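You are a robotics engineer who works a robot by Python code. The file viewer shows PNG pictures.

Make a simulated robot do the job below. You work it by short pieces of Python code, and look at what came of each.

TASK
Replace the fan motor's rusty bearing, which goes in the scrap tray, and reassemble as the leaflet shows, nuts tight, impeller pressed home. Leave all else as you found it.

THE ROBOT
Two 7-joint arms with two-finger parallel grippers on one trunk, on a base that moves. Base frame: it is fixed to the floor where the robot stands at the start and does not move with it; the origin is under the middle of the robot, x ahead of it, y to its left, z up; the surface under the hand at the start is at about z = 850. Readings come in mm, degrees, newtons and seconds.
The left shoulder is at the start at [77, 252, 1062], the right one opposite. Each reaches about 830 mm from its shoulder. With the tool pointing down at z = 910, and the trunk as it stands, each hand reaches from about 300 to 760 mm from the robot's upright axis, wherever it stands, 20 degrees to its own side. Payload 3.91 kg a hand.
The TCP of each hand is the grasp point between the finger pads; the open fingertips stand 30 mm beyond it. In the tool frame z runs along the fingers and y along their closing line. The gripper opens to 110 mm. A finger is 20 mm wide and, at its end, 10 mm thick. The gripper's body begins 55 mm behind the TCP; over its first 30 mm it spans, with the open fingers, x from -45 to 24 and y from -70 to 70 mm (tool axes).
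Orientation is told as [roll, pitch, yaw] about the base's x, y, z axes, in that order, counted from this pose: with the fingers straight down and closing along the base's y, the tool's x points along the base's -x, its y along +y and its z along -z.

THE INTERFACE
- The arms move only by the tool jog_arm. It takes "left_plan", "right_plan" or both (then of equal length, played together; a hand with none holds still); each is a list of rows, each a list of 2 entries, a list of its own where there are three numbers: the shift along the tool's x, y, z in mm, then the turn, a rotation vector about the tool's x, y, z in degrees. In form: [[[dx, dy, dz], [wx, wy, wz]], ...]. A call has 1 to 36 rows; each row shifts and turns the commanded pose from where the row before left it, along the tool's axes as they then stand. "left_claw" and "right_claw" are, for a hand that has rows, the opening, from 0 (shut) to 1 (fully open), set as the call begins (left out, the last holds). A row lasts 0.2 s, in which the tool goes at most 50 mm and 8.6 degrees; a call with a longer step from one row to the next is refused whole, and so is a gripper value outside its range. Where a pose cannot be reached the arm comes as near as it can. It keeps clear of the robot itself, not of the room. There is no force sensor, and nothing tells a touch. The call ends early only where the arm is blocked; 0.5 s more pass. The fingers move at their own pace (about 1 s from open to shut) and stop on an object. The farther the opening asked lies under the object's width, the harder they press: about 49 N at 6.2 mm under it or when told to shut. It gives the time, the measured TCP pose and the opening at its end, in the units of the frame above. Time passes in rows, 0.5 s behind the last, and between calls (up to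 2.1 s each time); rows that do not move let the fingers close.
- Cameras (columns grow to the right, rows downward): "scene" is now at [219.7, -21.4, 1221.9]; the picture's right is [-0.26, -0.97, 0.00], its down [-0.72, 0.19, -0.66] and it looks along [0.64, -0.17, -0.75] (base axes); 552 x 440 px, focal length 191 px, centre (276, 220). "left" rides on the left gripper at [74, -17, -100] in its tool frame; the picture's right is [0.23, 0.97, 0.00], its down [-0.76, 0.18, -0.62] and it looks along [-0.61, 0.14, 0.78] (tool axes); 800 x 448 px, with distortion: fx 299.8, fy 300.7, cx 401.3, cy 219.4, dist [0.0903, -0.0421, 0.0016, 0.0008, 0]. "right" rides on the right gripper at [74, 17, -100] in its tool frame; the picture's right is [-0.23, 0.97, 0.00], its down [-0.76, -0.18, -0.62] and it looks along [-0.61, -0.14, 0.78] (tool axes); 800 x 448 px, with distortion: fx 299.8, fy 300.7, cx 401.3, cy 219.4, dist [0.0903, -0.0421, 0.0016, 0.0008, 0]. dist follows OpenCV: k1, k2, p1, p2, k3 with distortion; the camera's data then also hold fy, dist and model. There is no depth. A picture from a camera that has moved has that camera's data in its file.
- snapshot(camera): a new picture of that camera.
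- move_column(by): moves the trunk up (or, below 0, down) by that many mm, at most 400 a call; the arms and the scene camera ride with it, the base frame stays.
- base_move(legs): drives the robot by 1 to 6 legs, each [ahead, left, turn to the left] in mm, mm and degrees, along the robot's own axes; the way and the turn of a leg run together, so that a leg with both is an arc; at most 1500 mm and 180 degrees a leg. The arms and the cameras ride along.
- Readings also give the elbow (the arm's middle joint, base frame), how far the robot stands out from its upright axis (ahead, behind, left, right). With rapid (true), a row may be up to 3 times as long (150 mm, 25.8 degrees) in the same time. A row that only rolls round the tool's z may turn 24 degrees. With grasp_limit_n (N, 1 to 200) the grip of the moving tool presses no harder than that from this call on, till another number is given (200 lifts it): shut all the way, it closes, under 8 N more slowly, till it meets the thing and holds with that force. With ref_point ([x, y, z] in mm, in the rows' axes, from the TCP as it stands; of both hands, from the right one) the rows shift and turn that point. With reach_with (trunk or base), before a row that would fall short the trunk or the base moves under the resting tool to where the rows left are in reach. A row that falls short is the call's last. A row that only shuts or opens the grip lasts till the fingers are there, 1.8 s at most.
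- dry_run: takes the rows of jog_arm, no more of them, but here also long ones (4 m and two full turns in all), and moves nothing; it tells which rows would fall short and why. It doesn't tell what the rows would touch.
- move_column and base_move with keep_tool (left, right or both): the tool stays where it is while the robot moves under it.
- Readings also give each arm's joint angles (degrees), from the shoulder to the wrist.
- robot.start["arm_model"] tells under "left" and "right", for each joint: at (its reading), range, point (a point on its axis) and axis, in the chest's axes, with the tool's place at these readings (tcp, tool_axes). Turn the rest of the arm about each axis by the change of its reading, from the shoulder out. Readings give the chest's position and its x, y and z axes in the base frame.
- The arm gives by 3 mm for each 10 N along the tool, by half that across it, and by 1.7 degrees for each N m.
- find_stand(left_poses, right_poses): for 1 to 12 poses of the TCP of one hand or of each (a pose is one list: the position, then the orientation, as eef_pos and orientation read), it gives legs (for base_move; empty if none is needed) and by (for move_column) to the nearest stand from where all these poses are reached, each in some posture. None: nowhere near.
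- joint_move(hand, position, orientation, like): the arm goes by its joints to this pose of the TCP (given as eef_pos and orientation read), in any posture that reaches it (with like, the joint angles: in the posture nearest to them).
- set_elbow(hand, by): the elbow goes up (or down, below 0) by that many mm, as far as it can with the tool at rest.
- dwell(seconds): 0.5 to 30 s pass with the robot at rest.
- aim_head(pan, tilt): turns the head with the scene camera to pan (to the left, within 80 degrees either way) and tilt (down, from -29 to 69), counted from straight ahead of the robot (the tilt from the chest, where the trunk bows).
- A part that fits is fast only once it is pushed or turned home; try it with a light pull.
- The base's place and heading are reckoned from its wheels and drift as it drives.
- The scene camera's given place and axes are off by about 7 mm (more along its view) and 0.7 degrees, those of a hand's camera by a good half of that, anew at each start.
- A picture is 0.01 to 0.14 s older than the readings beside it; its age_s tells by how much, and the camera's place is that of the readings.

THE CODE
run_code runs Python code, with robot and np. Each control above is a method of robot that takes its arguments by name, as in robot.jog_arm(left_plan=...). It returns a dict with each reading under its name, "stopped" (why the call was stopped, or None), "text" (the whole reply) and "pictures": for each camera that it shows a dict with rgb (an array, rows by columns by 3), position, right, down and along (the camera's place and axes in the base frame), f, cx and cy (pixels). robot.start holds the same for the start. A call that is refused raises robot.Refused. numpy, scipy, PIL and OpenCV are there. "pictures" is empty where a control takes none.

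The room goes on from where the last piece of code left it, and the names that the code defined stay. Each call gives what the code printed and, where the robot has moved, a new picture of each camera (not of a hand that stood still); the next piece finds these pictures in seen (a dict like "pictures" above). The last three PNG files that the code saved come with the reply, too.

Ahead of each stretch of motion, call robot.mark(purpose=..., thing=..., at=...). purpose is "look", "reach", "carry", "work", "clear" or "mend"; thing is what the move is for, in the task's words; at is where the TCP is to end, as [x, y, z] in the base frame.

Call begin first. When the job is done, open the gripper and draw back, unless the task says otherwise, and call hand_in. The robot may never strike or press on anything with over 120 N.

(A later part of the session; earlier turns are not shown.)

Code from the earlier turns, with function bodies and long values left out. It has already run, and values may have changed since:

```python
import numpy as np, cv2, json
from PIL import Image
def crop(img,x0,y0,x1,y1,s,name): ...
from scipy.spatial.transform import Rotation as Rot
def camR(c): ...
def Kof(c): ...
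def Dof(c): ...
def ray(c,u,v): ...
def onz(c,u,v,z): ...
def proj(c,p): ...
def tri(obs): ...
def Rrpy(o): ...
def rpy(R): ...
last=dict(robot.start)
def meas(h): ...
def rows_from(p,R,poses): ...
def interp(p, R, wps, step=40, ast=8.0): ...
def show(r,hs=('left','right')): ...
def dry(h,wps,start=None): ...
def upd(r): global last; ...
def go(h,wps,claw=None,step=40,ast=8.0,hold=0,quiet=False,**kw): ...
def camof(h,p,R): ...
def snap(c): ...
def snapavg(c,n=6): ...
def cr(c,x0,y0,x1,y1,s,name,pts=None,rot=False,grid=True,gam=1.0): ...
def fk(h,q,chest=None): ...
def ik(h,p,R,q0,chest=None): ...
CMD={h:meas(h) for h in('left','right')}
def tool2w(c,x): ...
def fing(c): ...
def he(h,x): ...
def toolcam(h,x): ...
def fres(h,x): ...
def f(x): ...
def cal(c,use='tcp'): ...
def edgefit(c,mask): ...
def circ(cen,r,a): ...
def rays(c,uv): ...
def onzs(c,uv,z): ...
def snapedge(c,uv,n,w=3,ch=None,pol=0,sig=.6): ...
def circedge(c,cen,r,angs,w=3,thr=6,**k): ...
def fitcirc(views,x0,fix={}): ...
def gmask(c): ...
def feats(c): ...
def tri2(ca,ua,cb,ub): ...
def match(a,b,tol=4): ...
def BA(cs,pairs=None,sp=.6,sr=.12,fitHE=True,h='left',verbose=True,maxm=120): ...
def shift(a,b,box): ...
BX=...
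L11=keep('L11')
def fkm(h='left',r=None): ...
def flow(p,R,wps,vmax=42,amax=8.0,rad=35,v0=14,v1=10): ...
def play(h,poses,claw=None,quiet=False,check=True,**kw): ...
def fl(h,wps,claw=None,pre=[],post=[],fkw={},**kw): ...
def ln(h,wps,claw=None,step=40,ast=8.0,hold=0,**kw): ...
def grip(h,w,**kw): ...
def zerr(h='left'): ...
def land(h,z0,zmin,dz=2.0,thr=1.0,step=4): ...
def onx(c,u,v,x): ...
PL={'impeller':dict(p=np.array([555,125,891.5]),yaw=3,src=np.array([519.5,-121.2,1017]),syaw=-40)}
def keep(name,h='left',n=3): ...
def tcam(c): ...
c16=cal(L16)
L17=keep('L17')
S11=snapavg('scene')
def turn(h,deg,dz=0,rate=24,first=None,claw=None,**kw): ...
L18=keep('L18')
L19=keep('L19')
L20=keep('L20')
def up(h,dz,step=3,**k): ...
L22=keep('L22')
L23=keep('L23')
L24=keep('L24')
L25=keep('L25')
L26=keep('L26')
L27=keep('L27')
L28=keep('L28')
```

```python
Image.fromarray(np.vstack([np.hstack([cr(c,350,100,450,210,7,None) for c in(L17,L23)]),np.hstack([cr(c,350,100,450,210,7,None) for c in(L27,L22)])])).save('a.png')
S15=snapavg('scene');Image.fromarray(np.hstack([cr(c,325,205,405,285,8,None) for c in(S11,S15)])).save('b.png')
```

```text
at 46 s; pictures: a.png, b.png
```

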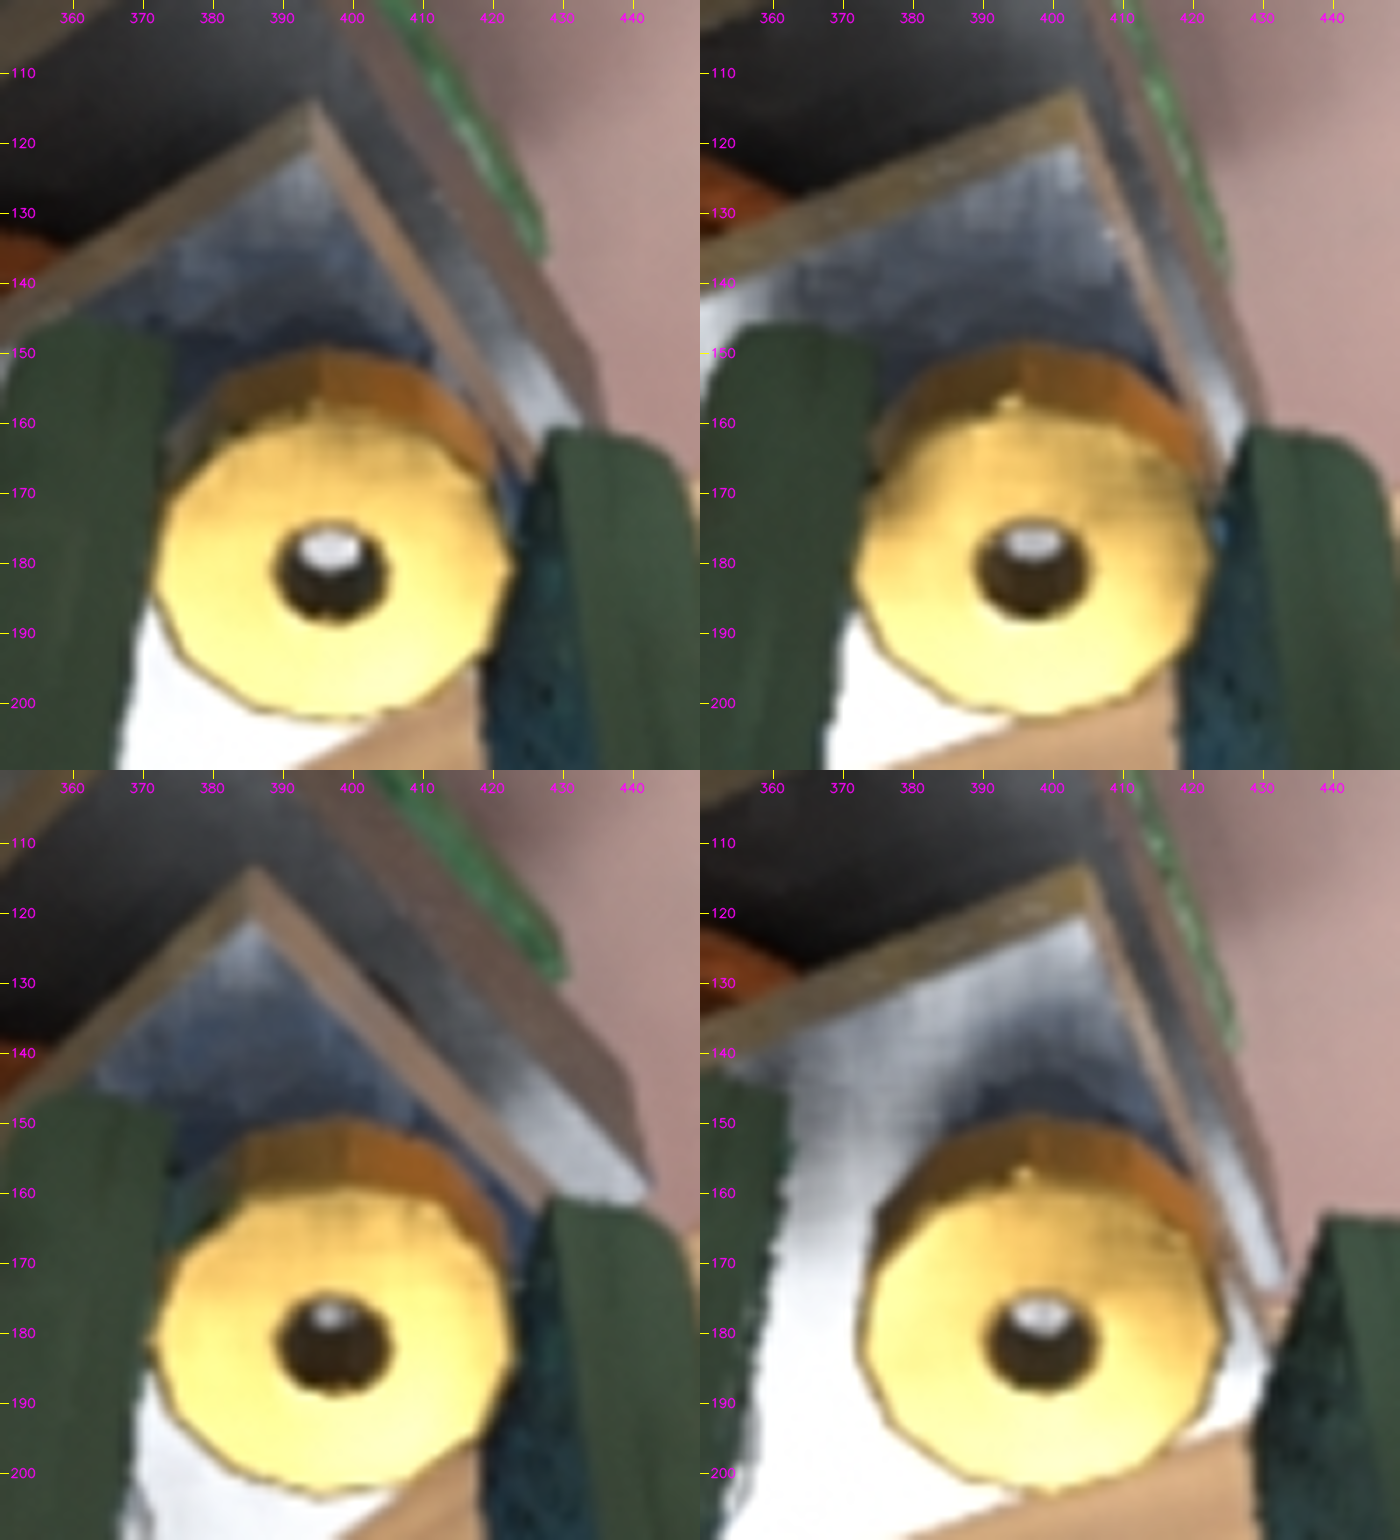

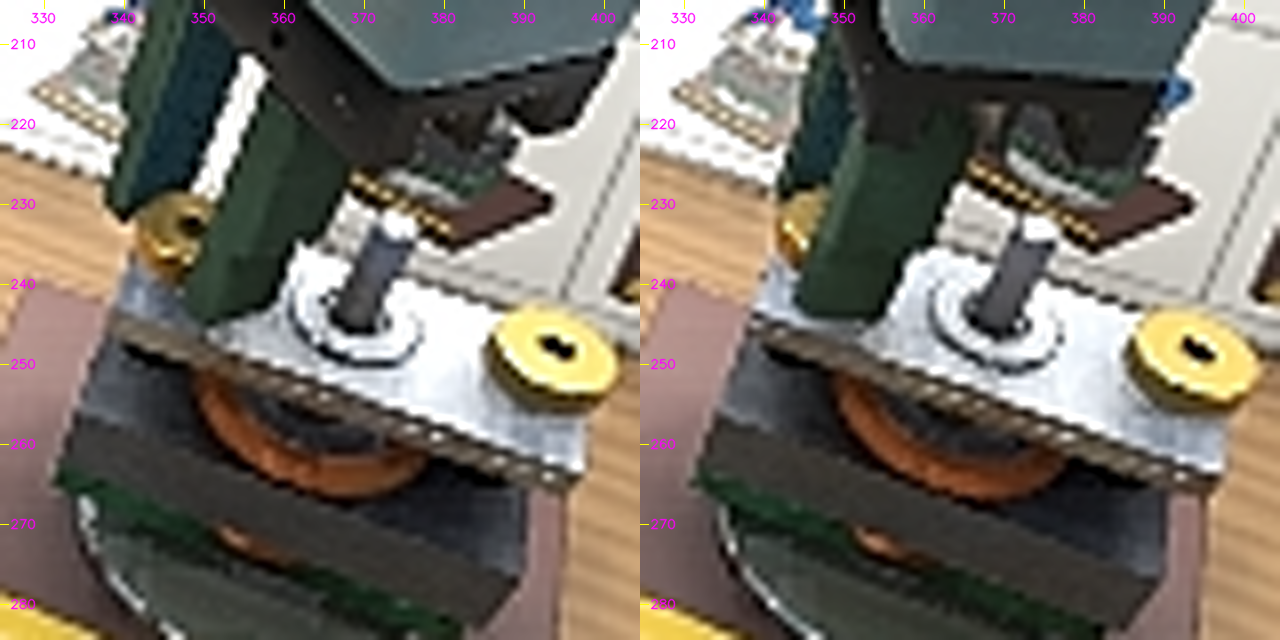

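```python
turn('left',165,dz=0.0,rate=23)
L29=keep('L29')
def backstroke(z,deg=330,w=36):
    p,R=CMD['left'];ln('left',[([p[0],p[1],z],rpy(R))],claw=w,step=6,hold=1,check=False,quiet=True)
    turn('left',-deg,quiet=True);grip('left',0)
Image.fromarray(np.hstack([cr(c,345,100,455,210,6,None) for c in(L25,L29)])).save('a.png')
```

```text
t 47.7 left cmd [517.1 -81.7 991.7] [  0.    0.  -83.2] err [ 1.5  1.6 -2.5] fk [ 1.2  2.4 -2.7] rot [-0.2 -0.2  0.2] open 24.5 q7 159.6
at 48 s; pictures: scene, left, a.png
```

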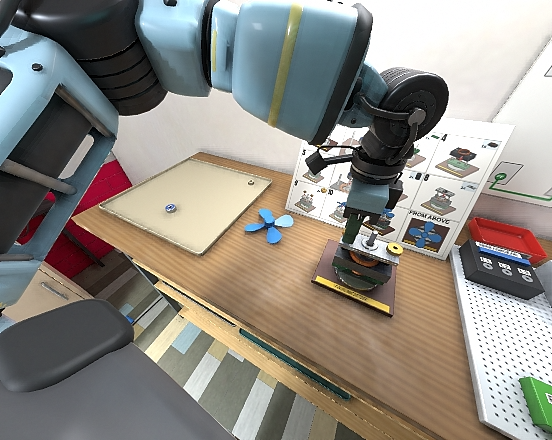

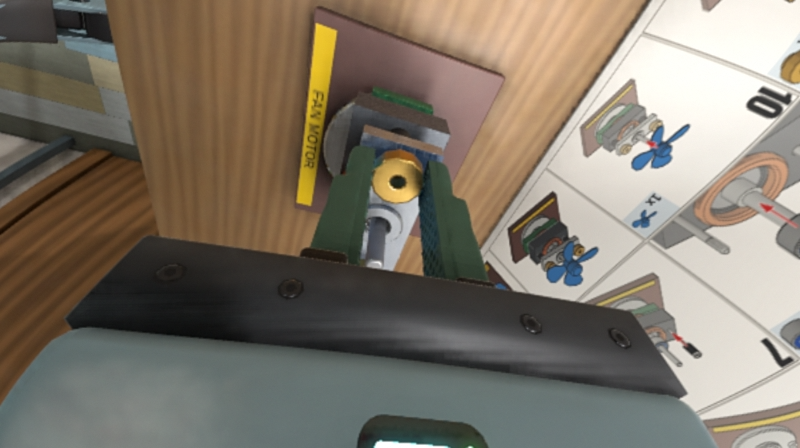

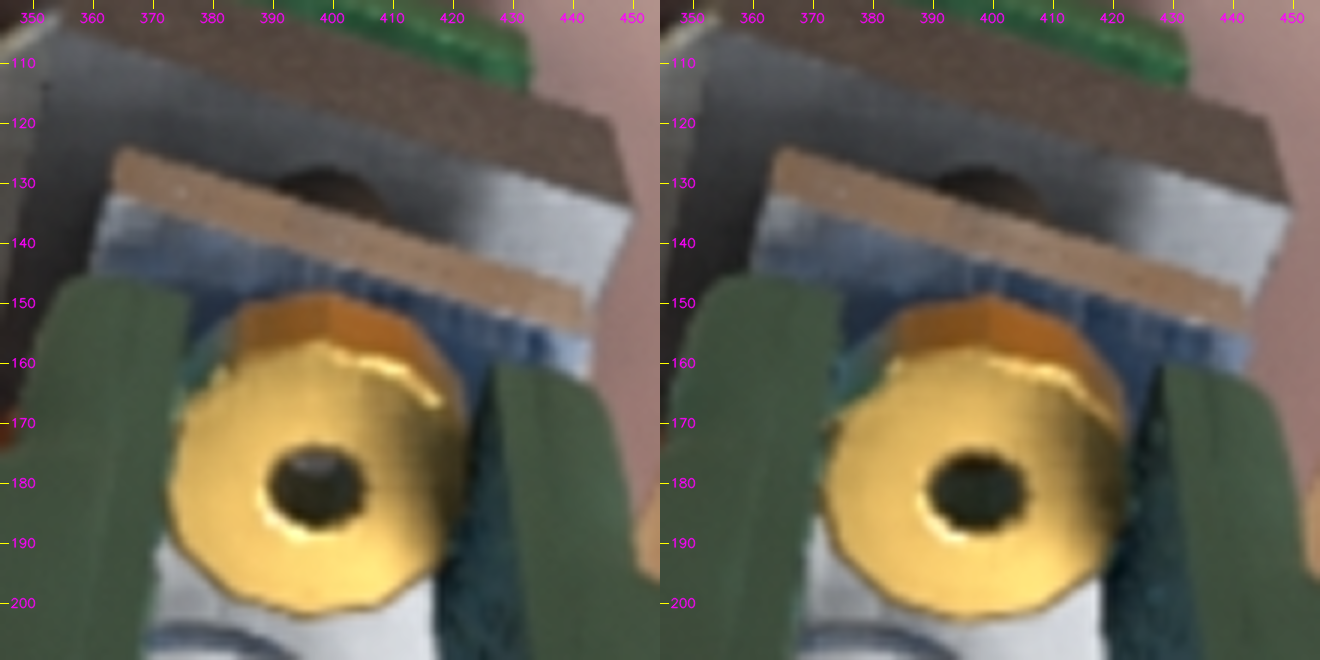

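```python
TOT={'L':950}
def unscrew(key,z0,n):
    for i in range(n):
        zg=z0+TOT[key]/360*0.85
        backstroke(zg)
        turn('left',330,dz=3.6,rate=23.5,first=[10]) if False else None
        p,R=CMD['left'];angs=np.r_[8,np.linspace(8,330,15)[1:]];zs=np.minimum(np.arange(1,16)*1.0,2.8)+angs/360*.85
        play('left',[(p+[0,0,z],R@Rot.from_rotvec([0,0,-a],degrees=True).as_matrix()) for a,z in zip(angs,zs)])
        TOT[key]+=330;c=keep('U%s%d'%(key,TOT[key]))
        if zerr()>-0.6: print('free at',TOT[key]);return c,True
    return c,False
c,free=unscrew('L',986,2)
Image.fromarray(np.hstack([cr(q,345,100,455,210,6,None) for q in(L29,c)])).save('a.png')
```

```text
t 52.4 left cmd [517.1 -81.7 988.2] [  0.    0.  -53.2] err [2.6 1.7 0.3] fk [1.5 1.1 0.5] rot [-0.2 -0.1  0. ] open 24.5 q7 -161.2 
t 55.8 left cmd [517.1 -81.7 991.8] [  0.    0.  -83.2] err [ 1.5 -0.2 -1.9] fk [-0.1  1.5 -1.6] rot [0.1 0.  0. ] open 24.4 q7 159.5 
t 60.5 left cmd [517.1 -81.7 989. ] [  0.    0.  -53.2] err [1.5 1.6 1.1] fk [ 1.   2.7 -0.1] rot [-0.3 -0.1 -0.1] open 22.9 q7 -161.3 
t 63.9 left cmd [517.1 -81.7 992.6] [  0.    0.  -83.2] err [1.6 1.4 1.3] fk [0.7 0.5 0.1] rot [-0.1 -0.1  0.2] open 22.9 q7 159.8 
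free at 1610
at 64 s; pictures: scene, left, a.png
```

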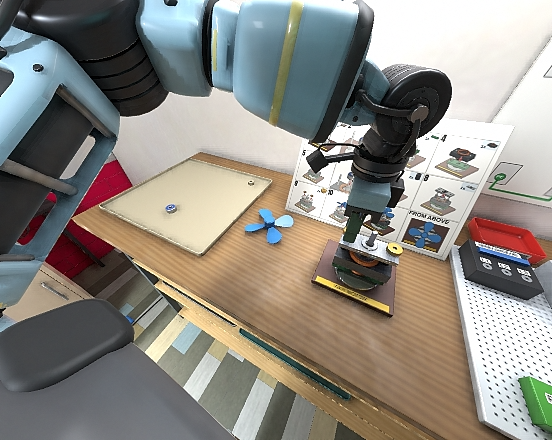

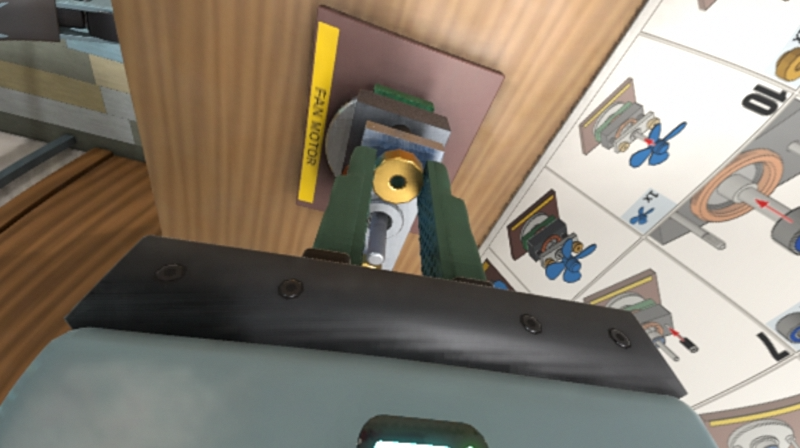

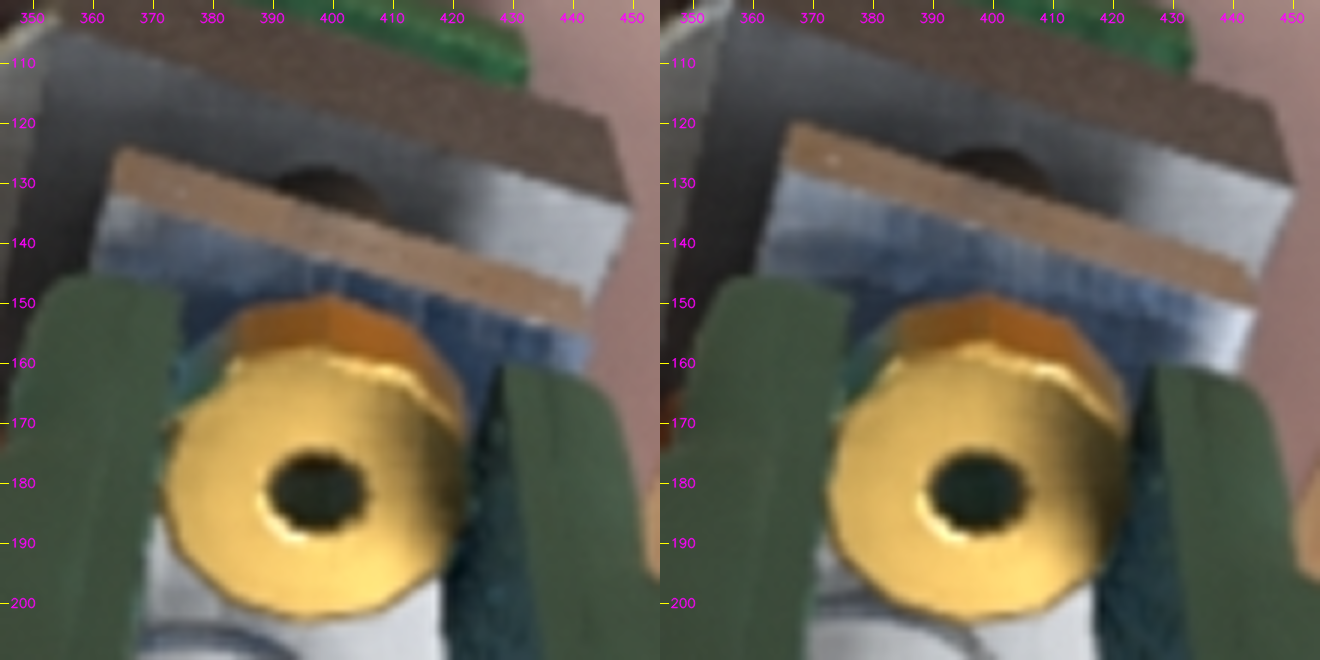

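```python
robot.mark(purpose="carry",thing="left nut",at=[470,20,880])
up('left',11,step=5.5)
L30=keep('L30')
try:
    r=fl('left',[([517.1,-81.7,1018],[0,0,272],10),([480,0,1005],[0,0,200],40),([470,20,930],[0,0,140],20),([470,20,885],[0,0,125])],fkw=dict(amax=18))
except robot.Refused as e: print('refused',e)
L31=keep('L31')
Image.fromarray(np.hstack([cr(q,345,90,455,210,6,None) for q in(L30,L31)])).save('a.png')
```

```text
t 64.6 left cmd [ 517.1  -81.7 1003.6] [  0.    0.  -83.2] err [0.6 2.6 2. ] fk [0.3 1.5 0.8] rot [-0.1  0.2  0.1] open 22.9 q7 159.0 
refused row 2 steps farther than a row can; nothing moved
at 65 s; pictures: scene, left, a.png
```

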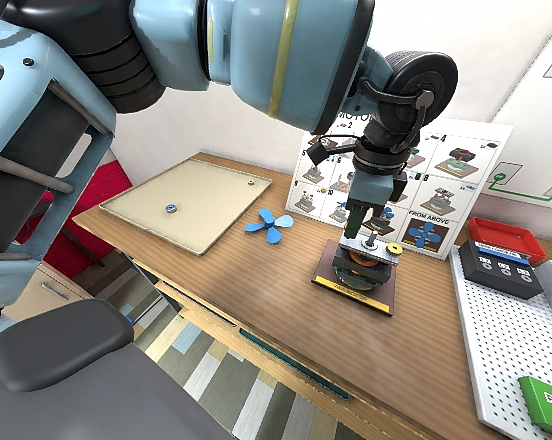

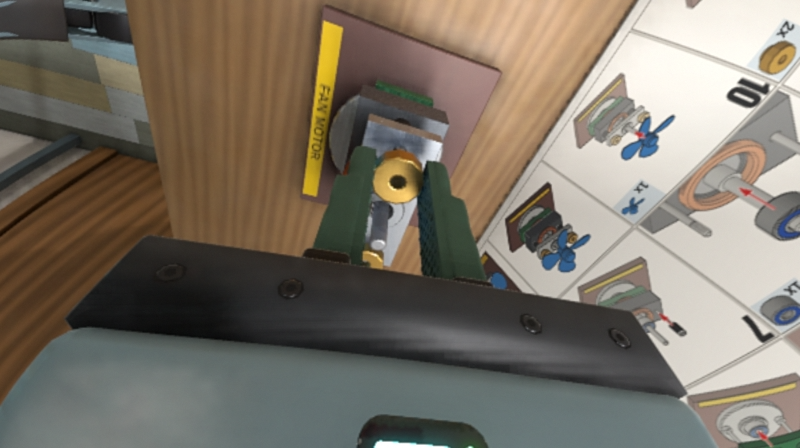

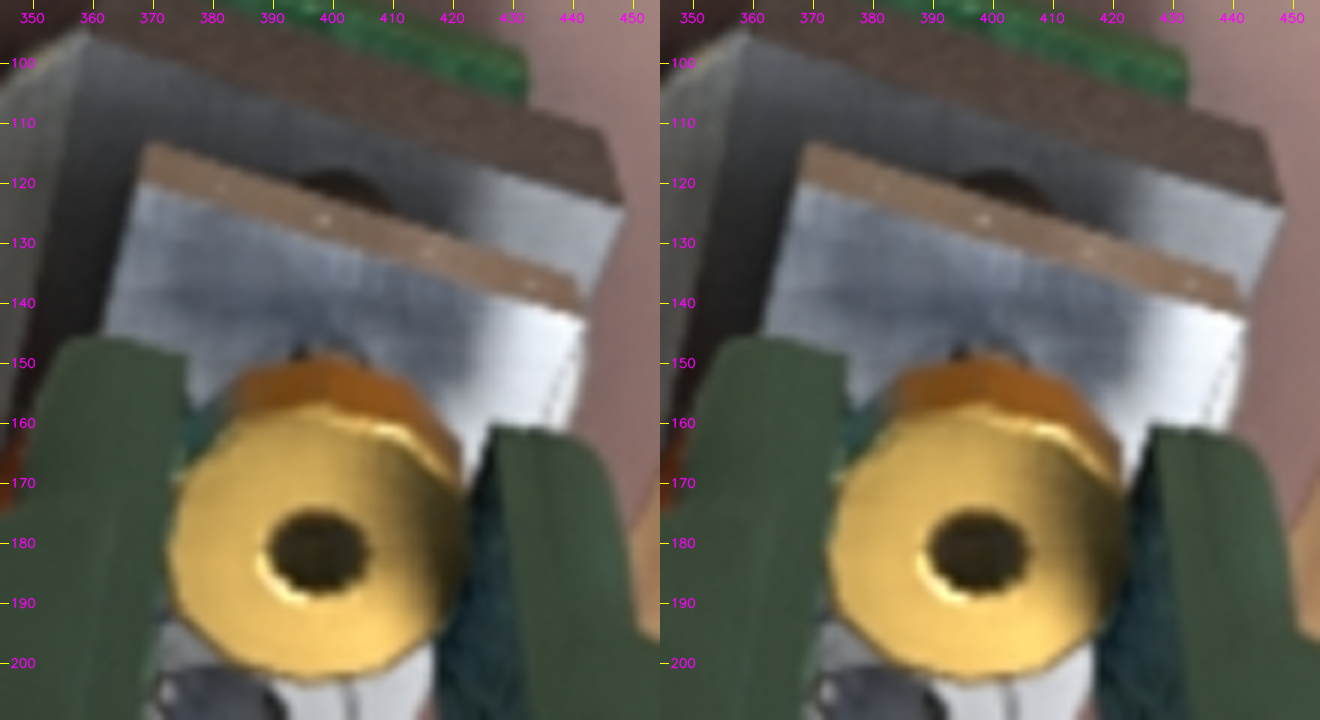

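```python
r=fl('left',[([517.1,-81.7,1016],[0,0,272],8),([480,0,1000],[0,0,205],40),([470,20,925],[0,0,145],20),([470,20,885],[0,0,130])],fkw=dict(amax=8.4))
L31=keep('L31')
zl=land('left',880,875,dz=2.0)
L32=keep('L32')
Image.fromarray(np.hstack([cr(q,345,110,455,220,6,None) for q in(L31,L32)])).save('a.png')
```

```text
t 68.7 left cmd [470.  20. 885.] [  0.   0. 130.] err [ 0.6 -0.1  2.6] fk [-0.4  1.3  2.2] rot [0.  0.3 0.2] open 22.9 q7 23.0 
t 69.2 left cmd [470.  20. 880.] [  0.   0. 130.] err [1.2 0.8 2.8] fk [-0.1  1.6  3.3] rot [0.  0.3 0.4] open 22.9 q7 23.2 
t 69.7 left cmd [470.  20. 878.] [  0.   0. 130.] err [1.1 0.8 4.8] fk [0.4 1.2 5.5] rot [0.  0.1 0.1] open 22.9 q7 22.9 
landed 880.9688852247955
at 70 s; pictures: scene, left, a.png
```

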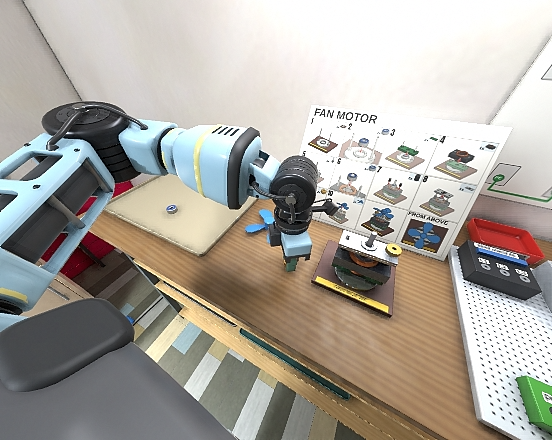

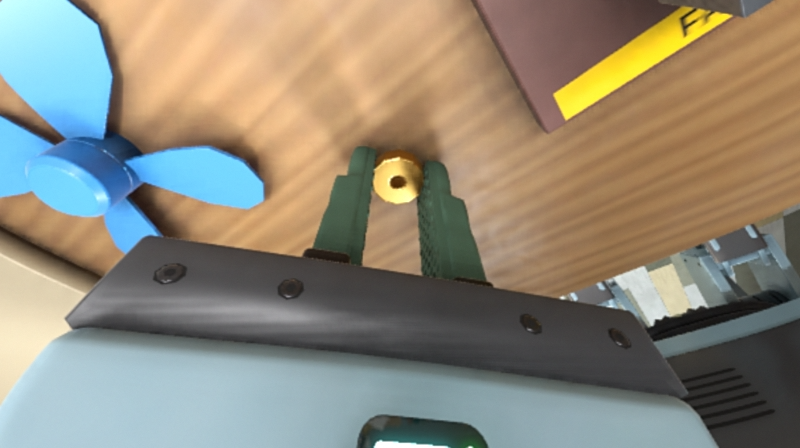

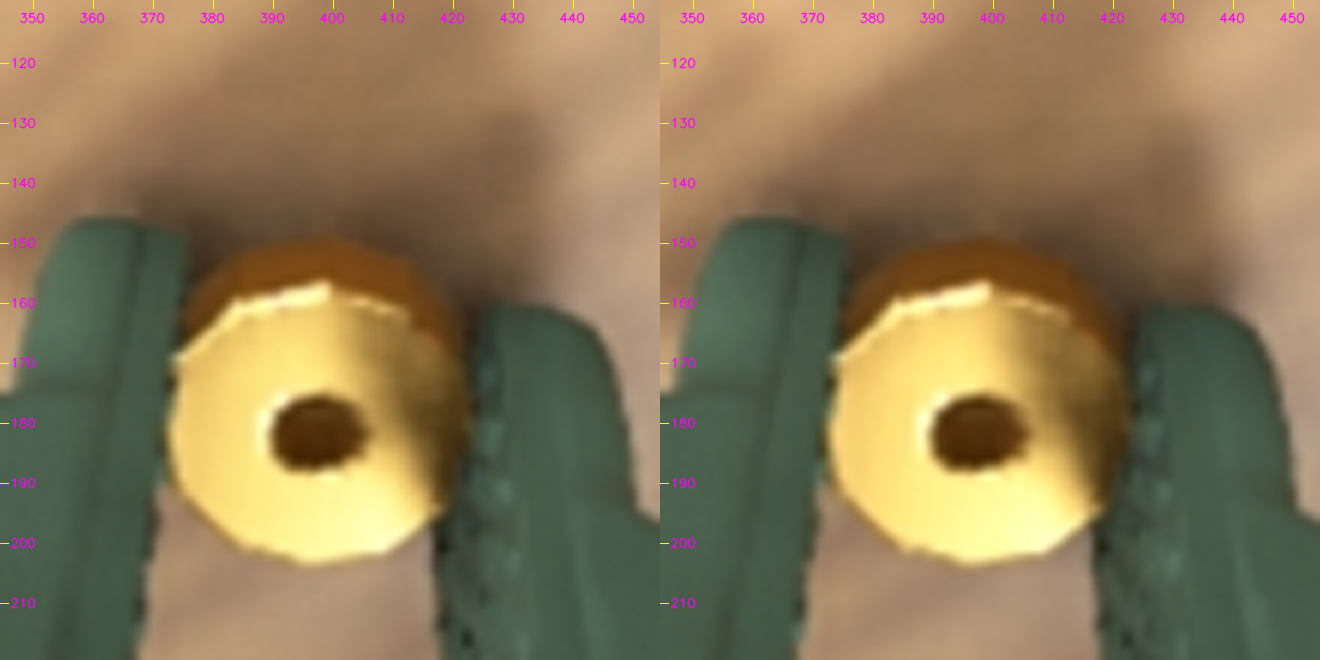

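```python
PL['nutL']=dict(p=np.array([470,20,881.3]),yaw=130,src=np.array([517.1,-81.7,989.0]))
robot.mark(purpose="clear",thing="left nut",at=[470,20,930])
ln('left',[([470,20,881.3],[0,0,130])],claw=38,hold=1,check=False)
L33=keep('L33');print(shift(L32,L33,(380,160,415,200)))
cr(L18,170,50,360,210,7,'a.png');cr(L19,420,0,630,185,6.5,'b.png');cr(L28,400,0,600,160,7,'c.png')
```

```text
t 70.4 left cmd [470.   20.  881.3] [  0.   0. 130.] err [1.1 0.7 1.3] fk [0.4 1.3 2.5] rot [0.  0.1 0.1] open 38.0 q7 23.0 
(array([-0.  ,  0.44]), 0.73)
at 70 s; pictures: scene, left, a.png, b.png, c.png
```

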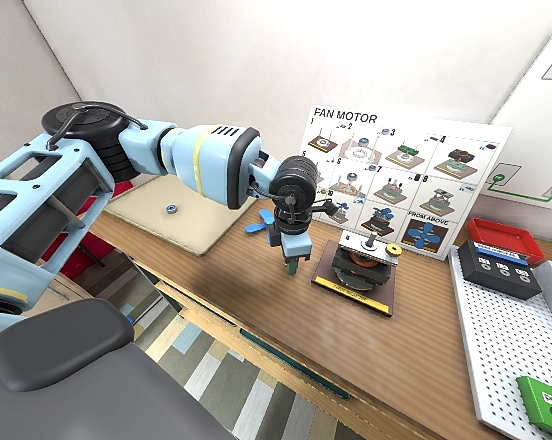

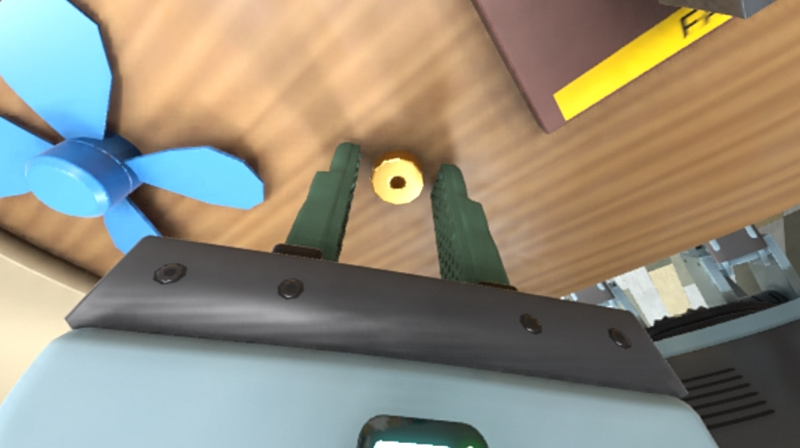

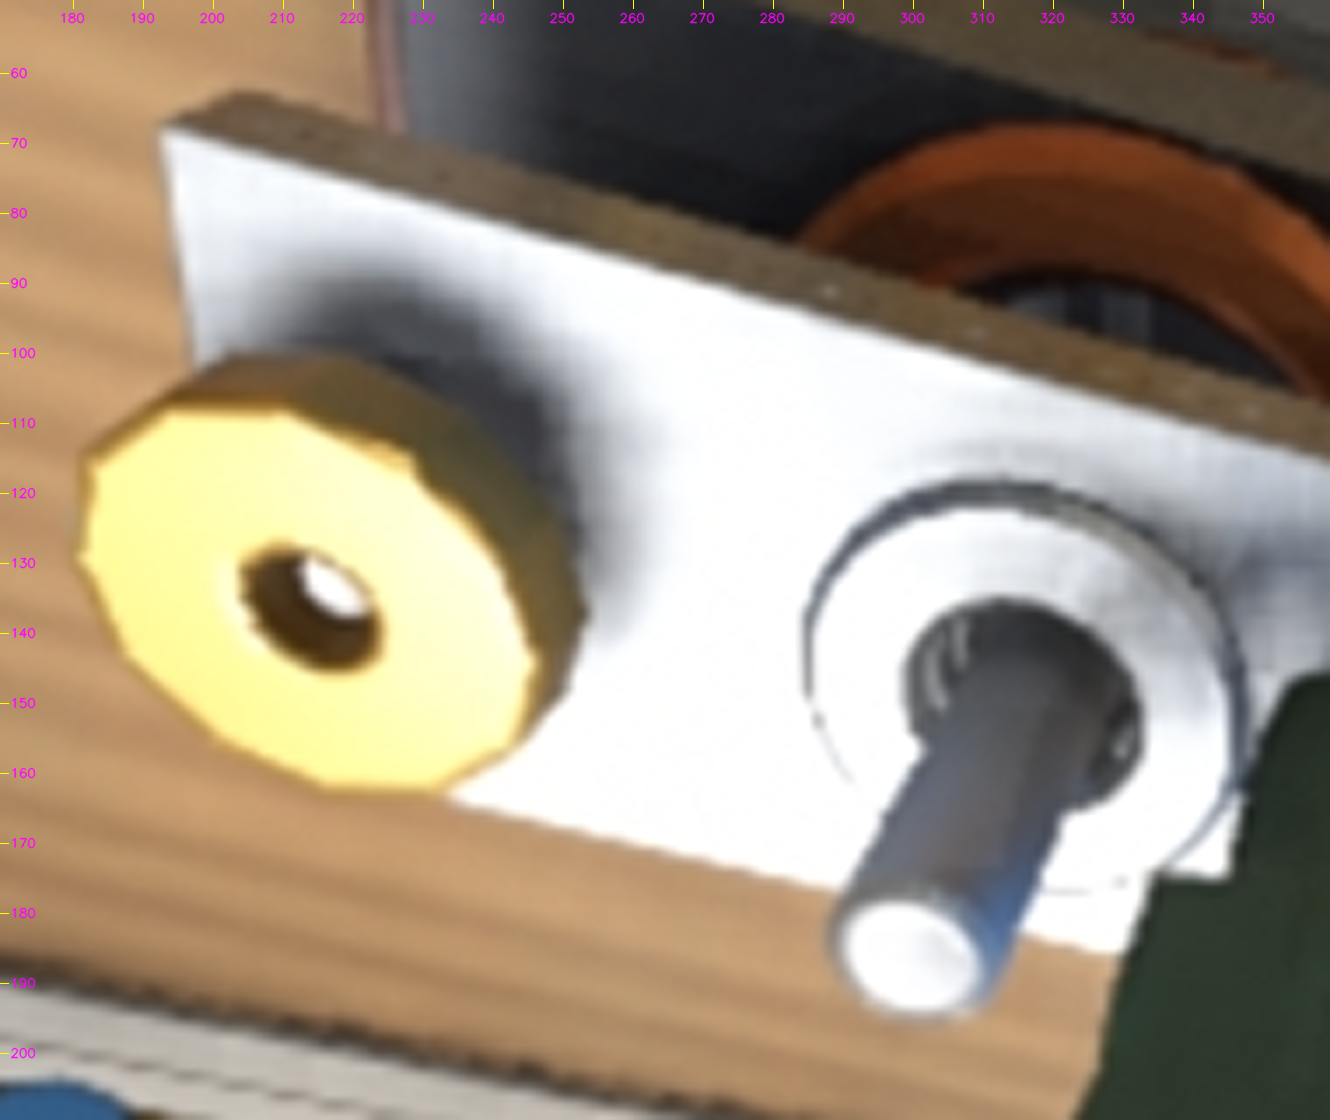

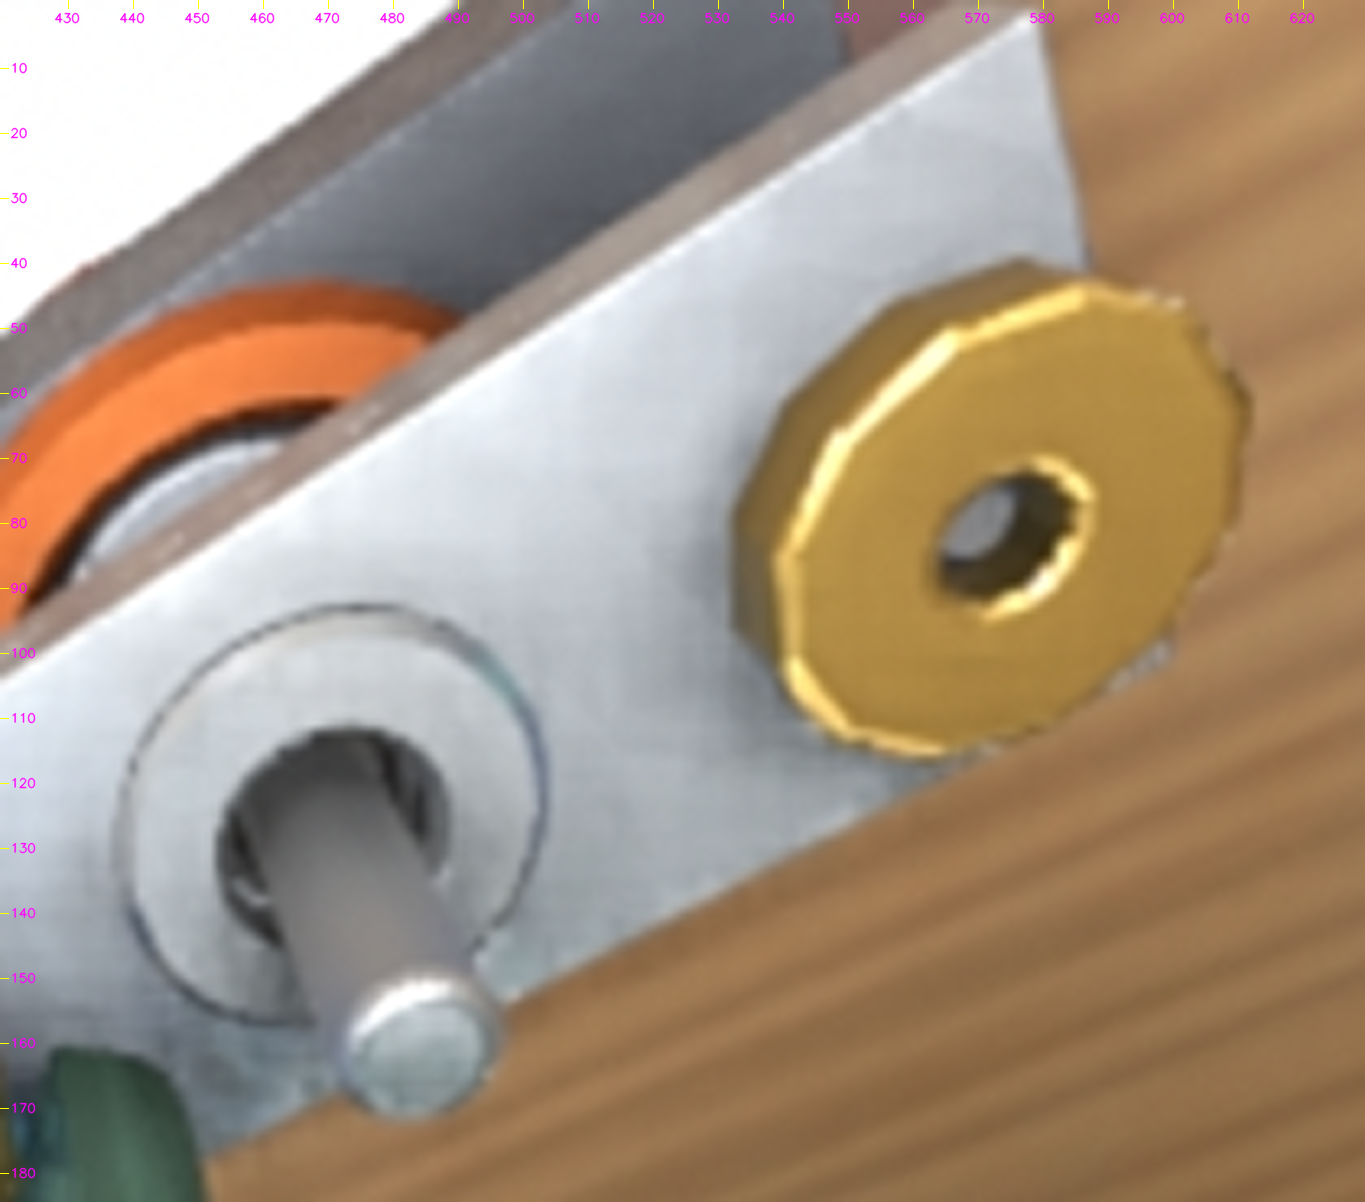

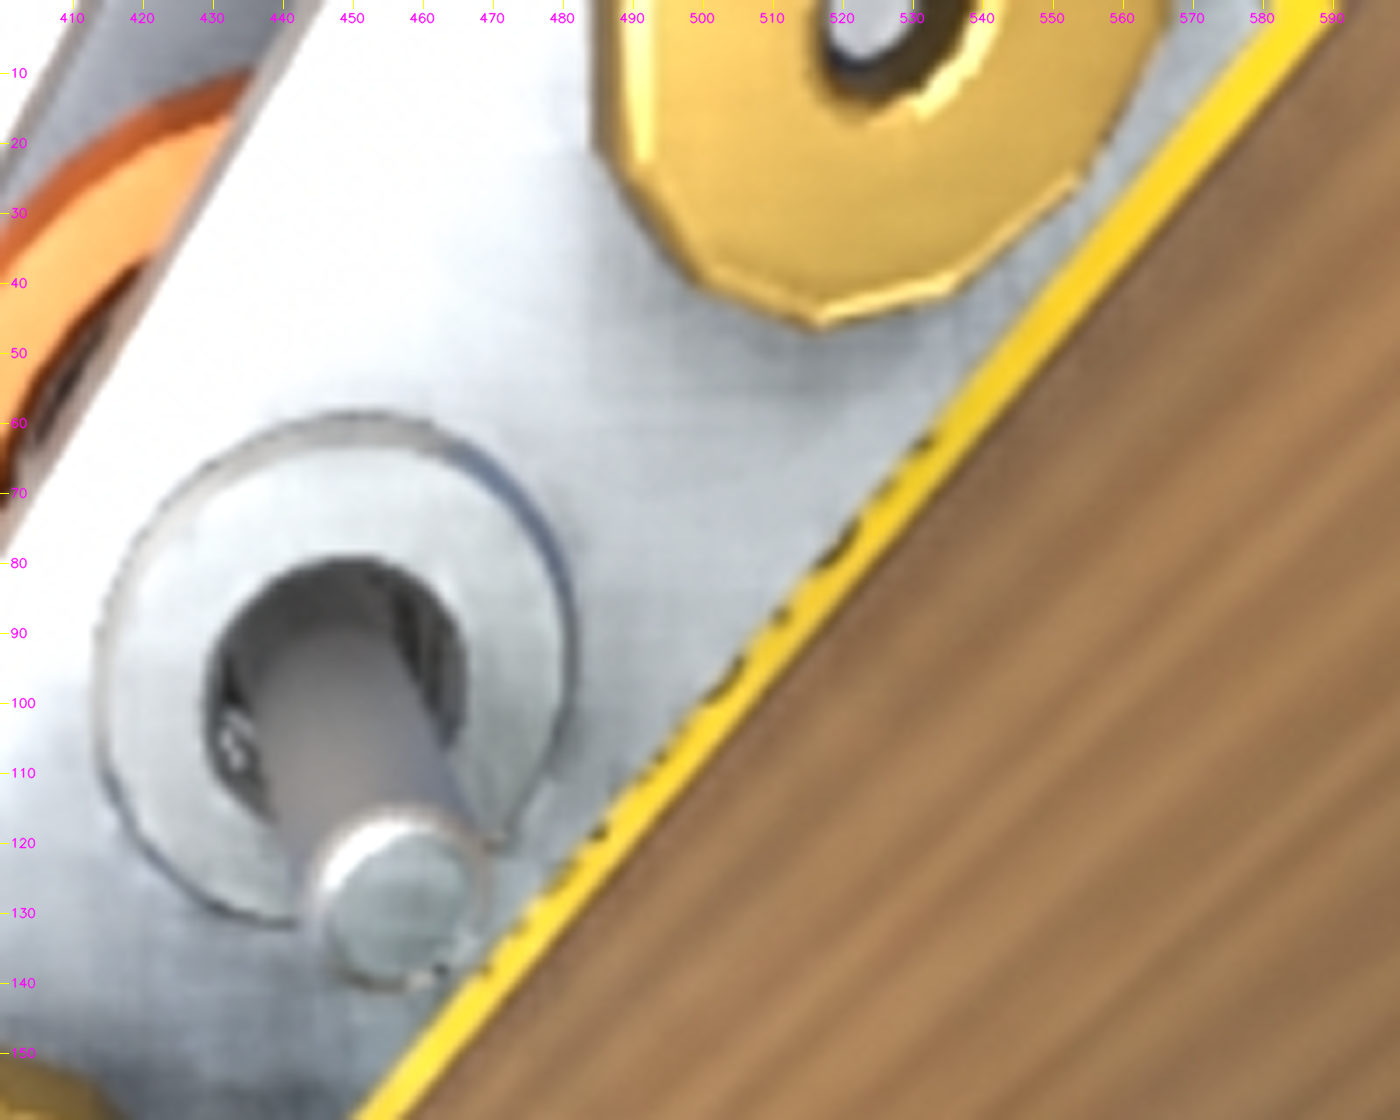

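```python
c18,c19,c28,c11,c20=[cal(c) for c in(L18,L19,L28,L11,L20)]
print('nutR',tri([(c18,214.3,136.3),(c19,575,81.8),(c11,348.7,143)]))
print('shaft',tri([(c18,299.8,186.3),(c19,483.7,162.7),(c11,398.3,128.5)]),onz(c28,456.3,129.5,983))
print('boss',tri([(c18,315.7,150.3),(c19,471,128)]))
print('nutL',tri([(c18,396.8,181.2),(c19,396.8,181.2),(c20,397,181.2)]))
print('brFR',onz(c18,193,68,952.3),'brBR',onz(c19,579.3,1,952.3),'brFL',onz(c16,391.3,121.3,952.3),'brBL',onz(c16,433.5,186,952.3))
V=onzs(c18,[(182,115.5),(193.5,108),(210.5,108.3),(228.5,115.5),(240,128.5),(246,144),(243,156.5),(232.5,163),(216,162),(200,155),(187.5,143),(180.7,129)],964.8)
cen=V.mean(0);d=V-cen;ang=np.degrees(np.arctan2(d[:,1],d[:,0]));vaR=np.degrees(np.angle(np.exp(1j*np.radians(ang*12)).mean()))/12;print(cen,np.linalg.norm(d,axis=1).mean(),vaR)
```

```text
nutR (array([ 519.69, -160.89,  964.63]), [array([-0.6, -1. ]), array([-0. ,  0.3]), array([0.6, 0.4])])
shaft (array([ 518.32, -120.59,  986.16]), [array([ 1. , -0.1]), array([ 0.4, -0. ]), array([-0.2,  0.4])]) [ 515.58 -119.31  983.  ]
boss (array([ 518.58, -121.44,  955.06]), [array([0.2, 0.1]), array([ 0.3, -0.1])])
nutL (array([517.05, -81.83, 965.49]), [array([-0. ,  0.5]), array([ 0.5, -0. ]), array([-0.1, -0.5])])
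brFR [ 499.73 -172.34  952.3 ] brBR [ 540.93 -171.04  952.3 ] brFL [495.71 -70.95 952.3 ] brBL [536.57 -69.7  952.3 ]
[ 520.18 -160.8   964.8 ] 12.3802868436121 2.3572004116936456
at 70 s; pictures: none, as the robot has not moved
```

```python
YR=vaR+15-60
NR=np.array([519.9,-161.3,986.0])
robot.mark(purpose="reach",thing="right nut",at=NR.tolist())
fl('left',[([470,20,940],[0,0,115],25),([490,-15,1040],[0,0,65],50),([519.9,-161.3,1040],[0,0,YR+5],22),([519.9,-161.3,1004],[0,0,YR])],claw=38,fkw=dict(amax=8.4))
L34=keep('L34');c34=cal(L34);cr(L34,340,110,460,220,9,'a.png',pts=proj(c34,np.vstack([circ([519.9,-161.3,964.8],12.5,np.arange(0,360,30)+vaR),[519.9,-161.3,964.8]])))
```

```text
t 75.4 left cmd [ 519.9 -161.3 1004. ] [  0.    0.  -42.6] err [0.2 1.7 1.8] fk [-0.3  1.3  1.2] rot [ 0.1  0.1 -0.1] open 38.0 q7 -150.2
at 75 s; pictures: scene, left, a.png
```

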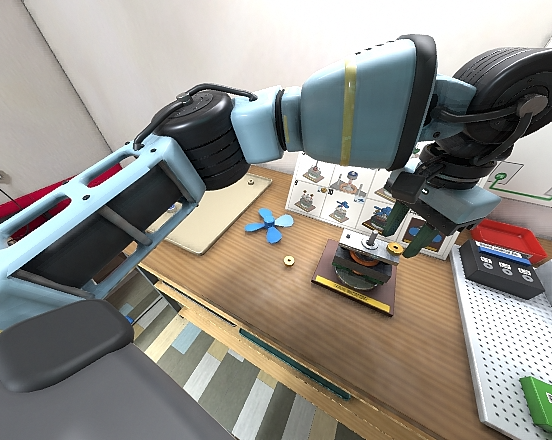

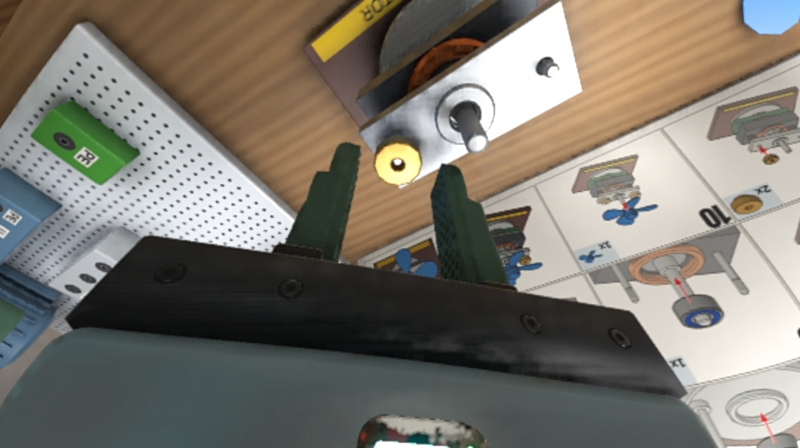

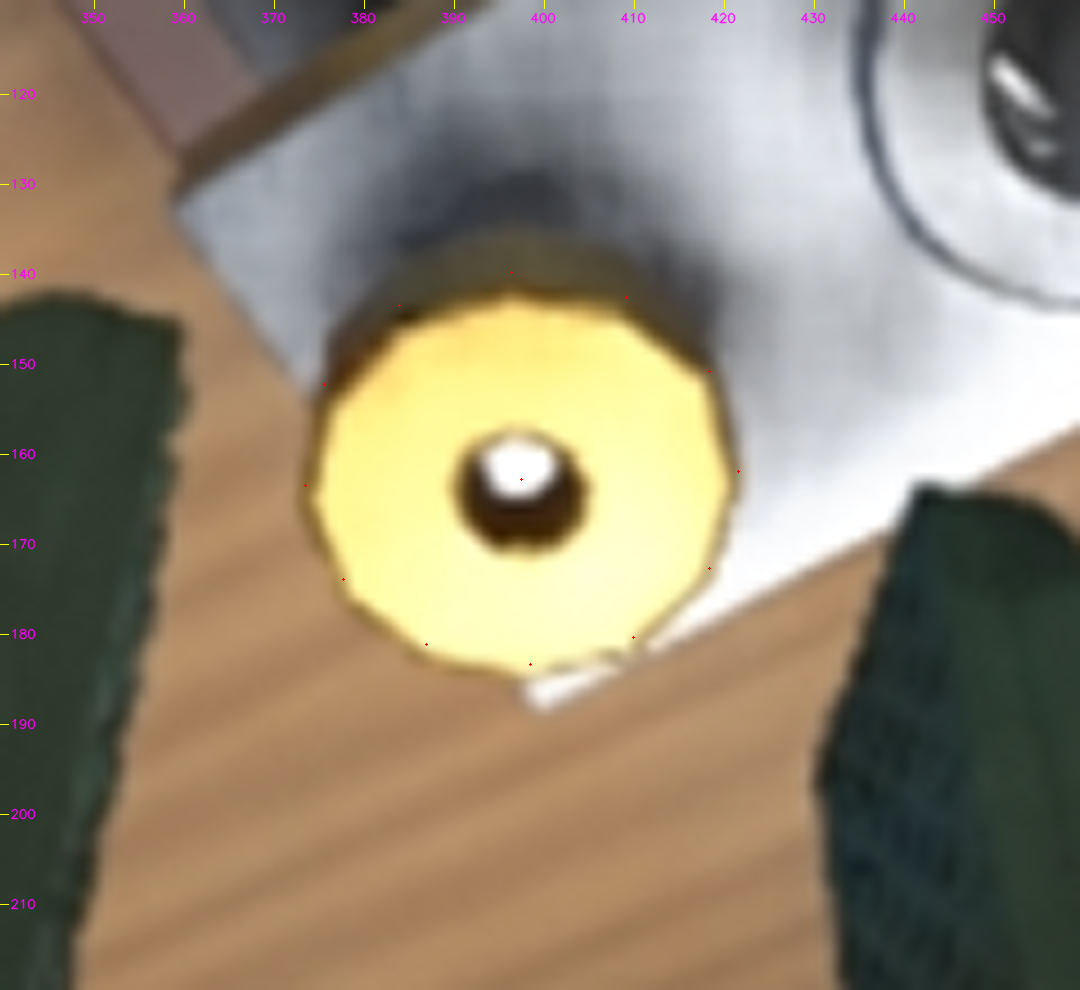

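```python
NR=np.array([520.2,-161.6,986.0])
ln('left',[(NR,[0,0,YR])],step=9)
grip('left',0);L35=keep('L35');S16=snapavg('scene')
robot.mark(purpose="work",thing="right nut",at=NR.tolist())
turn('left',315,dz=0.8,rate=23.5,first=[6,10,16])
L36=keep('L36');S17=snapavg('scene');TOT['R']=315
for n in('plateL','plateR','leaf'): print(n,shift(S11,S16,BX[n]),shift(S16,S17,BX[n]))
print(last['left_elbow'],last['left_joint angles'])
Image.fromarray(np.hstack([cr(q,345,110,455,220,6,None) for q in(L35,L36)])).save('a.png')
```

```text
t 76.2 left cmd [ 520.2 -161.6  986. ] [  0.    0.  -42.6] err [0.6 1.4 1.7] fk [-0.2  0.8  1. ] rot [0. 0. 0.] open 38.0 q7 -149.6 
t 76.8 left cmd [ 520.2 -161.6  986. ] [  0.    0.  -42.6] err [1.  1.8 1.8] fk [-0.2  1.2  1. ] rot [ 0.1 -0.1  0. ] open 24.3 q7 -149.6 
t 80.4 left cmd [ 520.2 -161.6  986.8] [  0.    0.  -87.6] err [2.5 1.5 1.9] fk [1.6 2.  1.3] rot [ 0.1 -0.1  0. ] open 24.3 q7 157.6 
plateL (array([-0.18, -0.7 ]), 0.97) (array([-0.02,  0.37]), 0.98)
plateR (array([ 1.02, -0.31]), 0.98) (array([-0.42,  0.22]), 0.98)
leaf (array([-0.15, -1.06]), 0.87) (array([0.34, 0.31]), 0.86)
[369.7, 107.8, 1216.6] [152.6, 1.6, -112.6, 76.5, -55.1, 79.1, 157.6]
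at 80 s; pictures: scene, left, a.png
```

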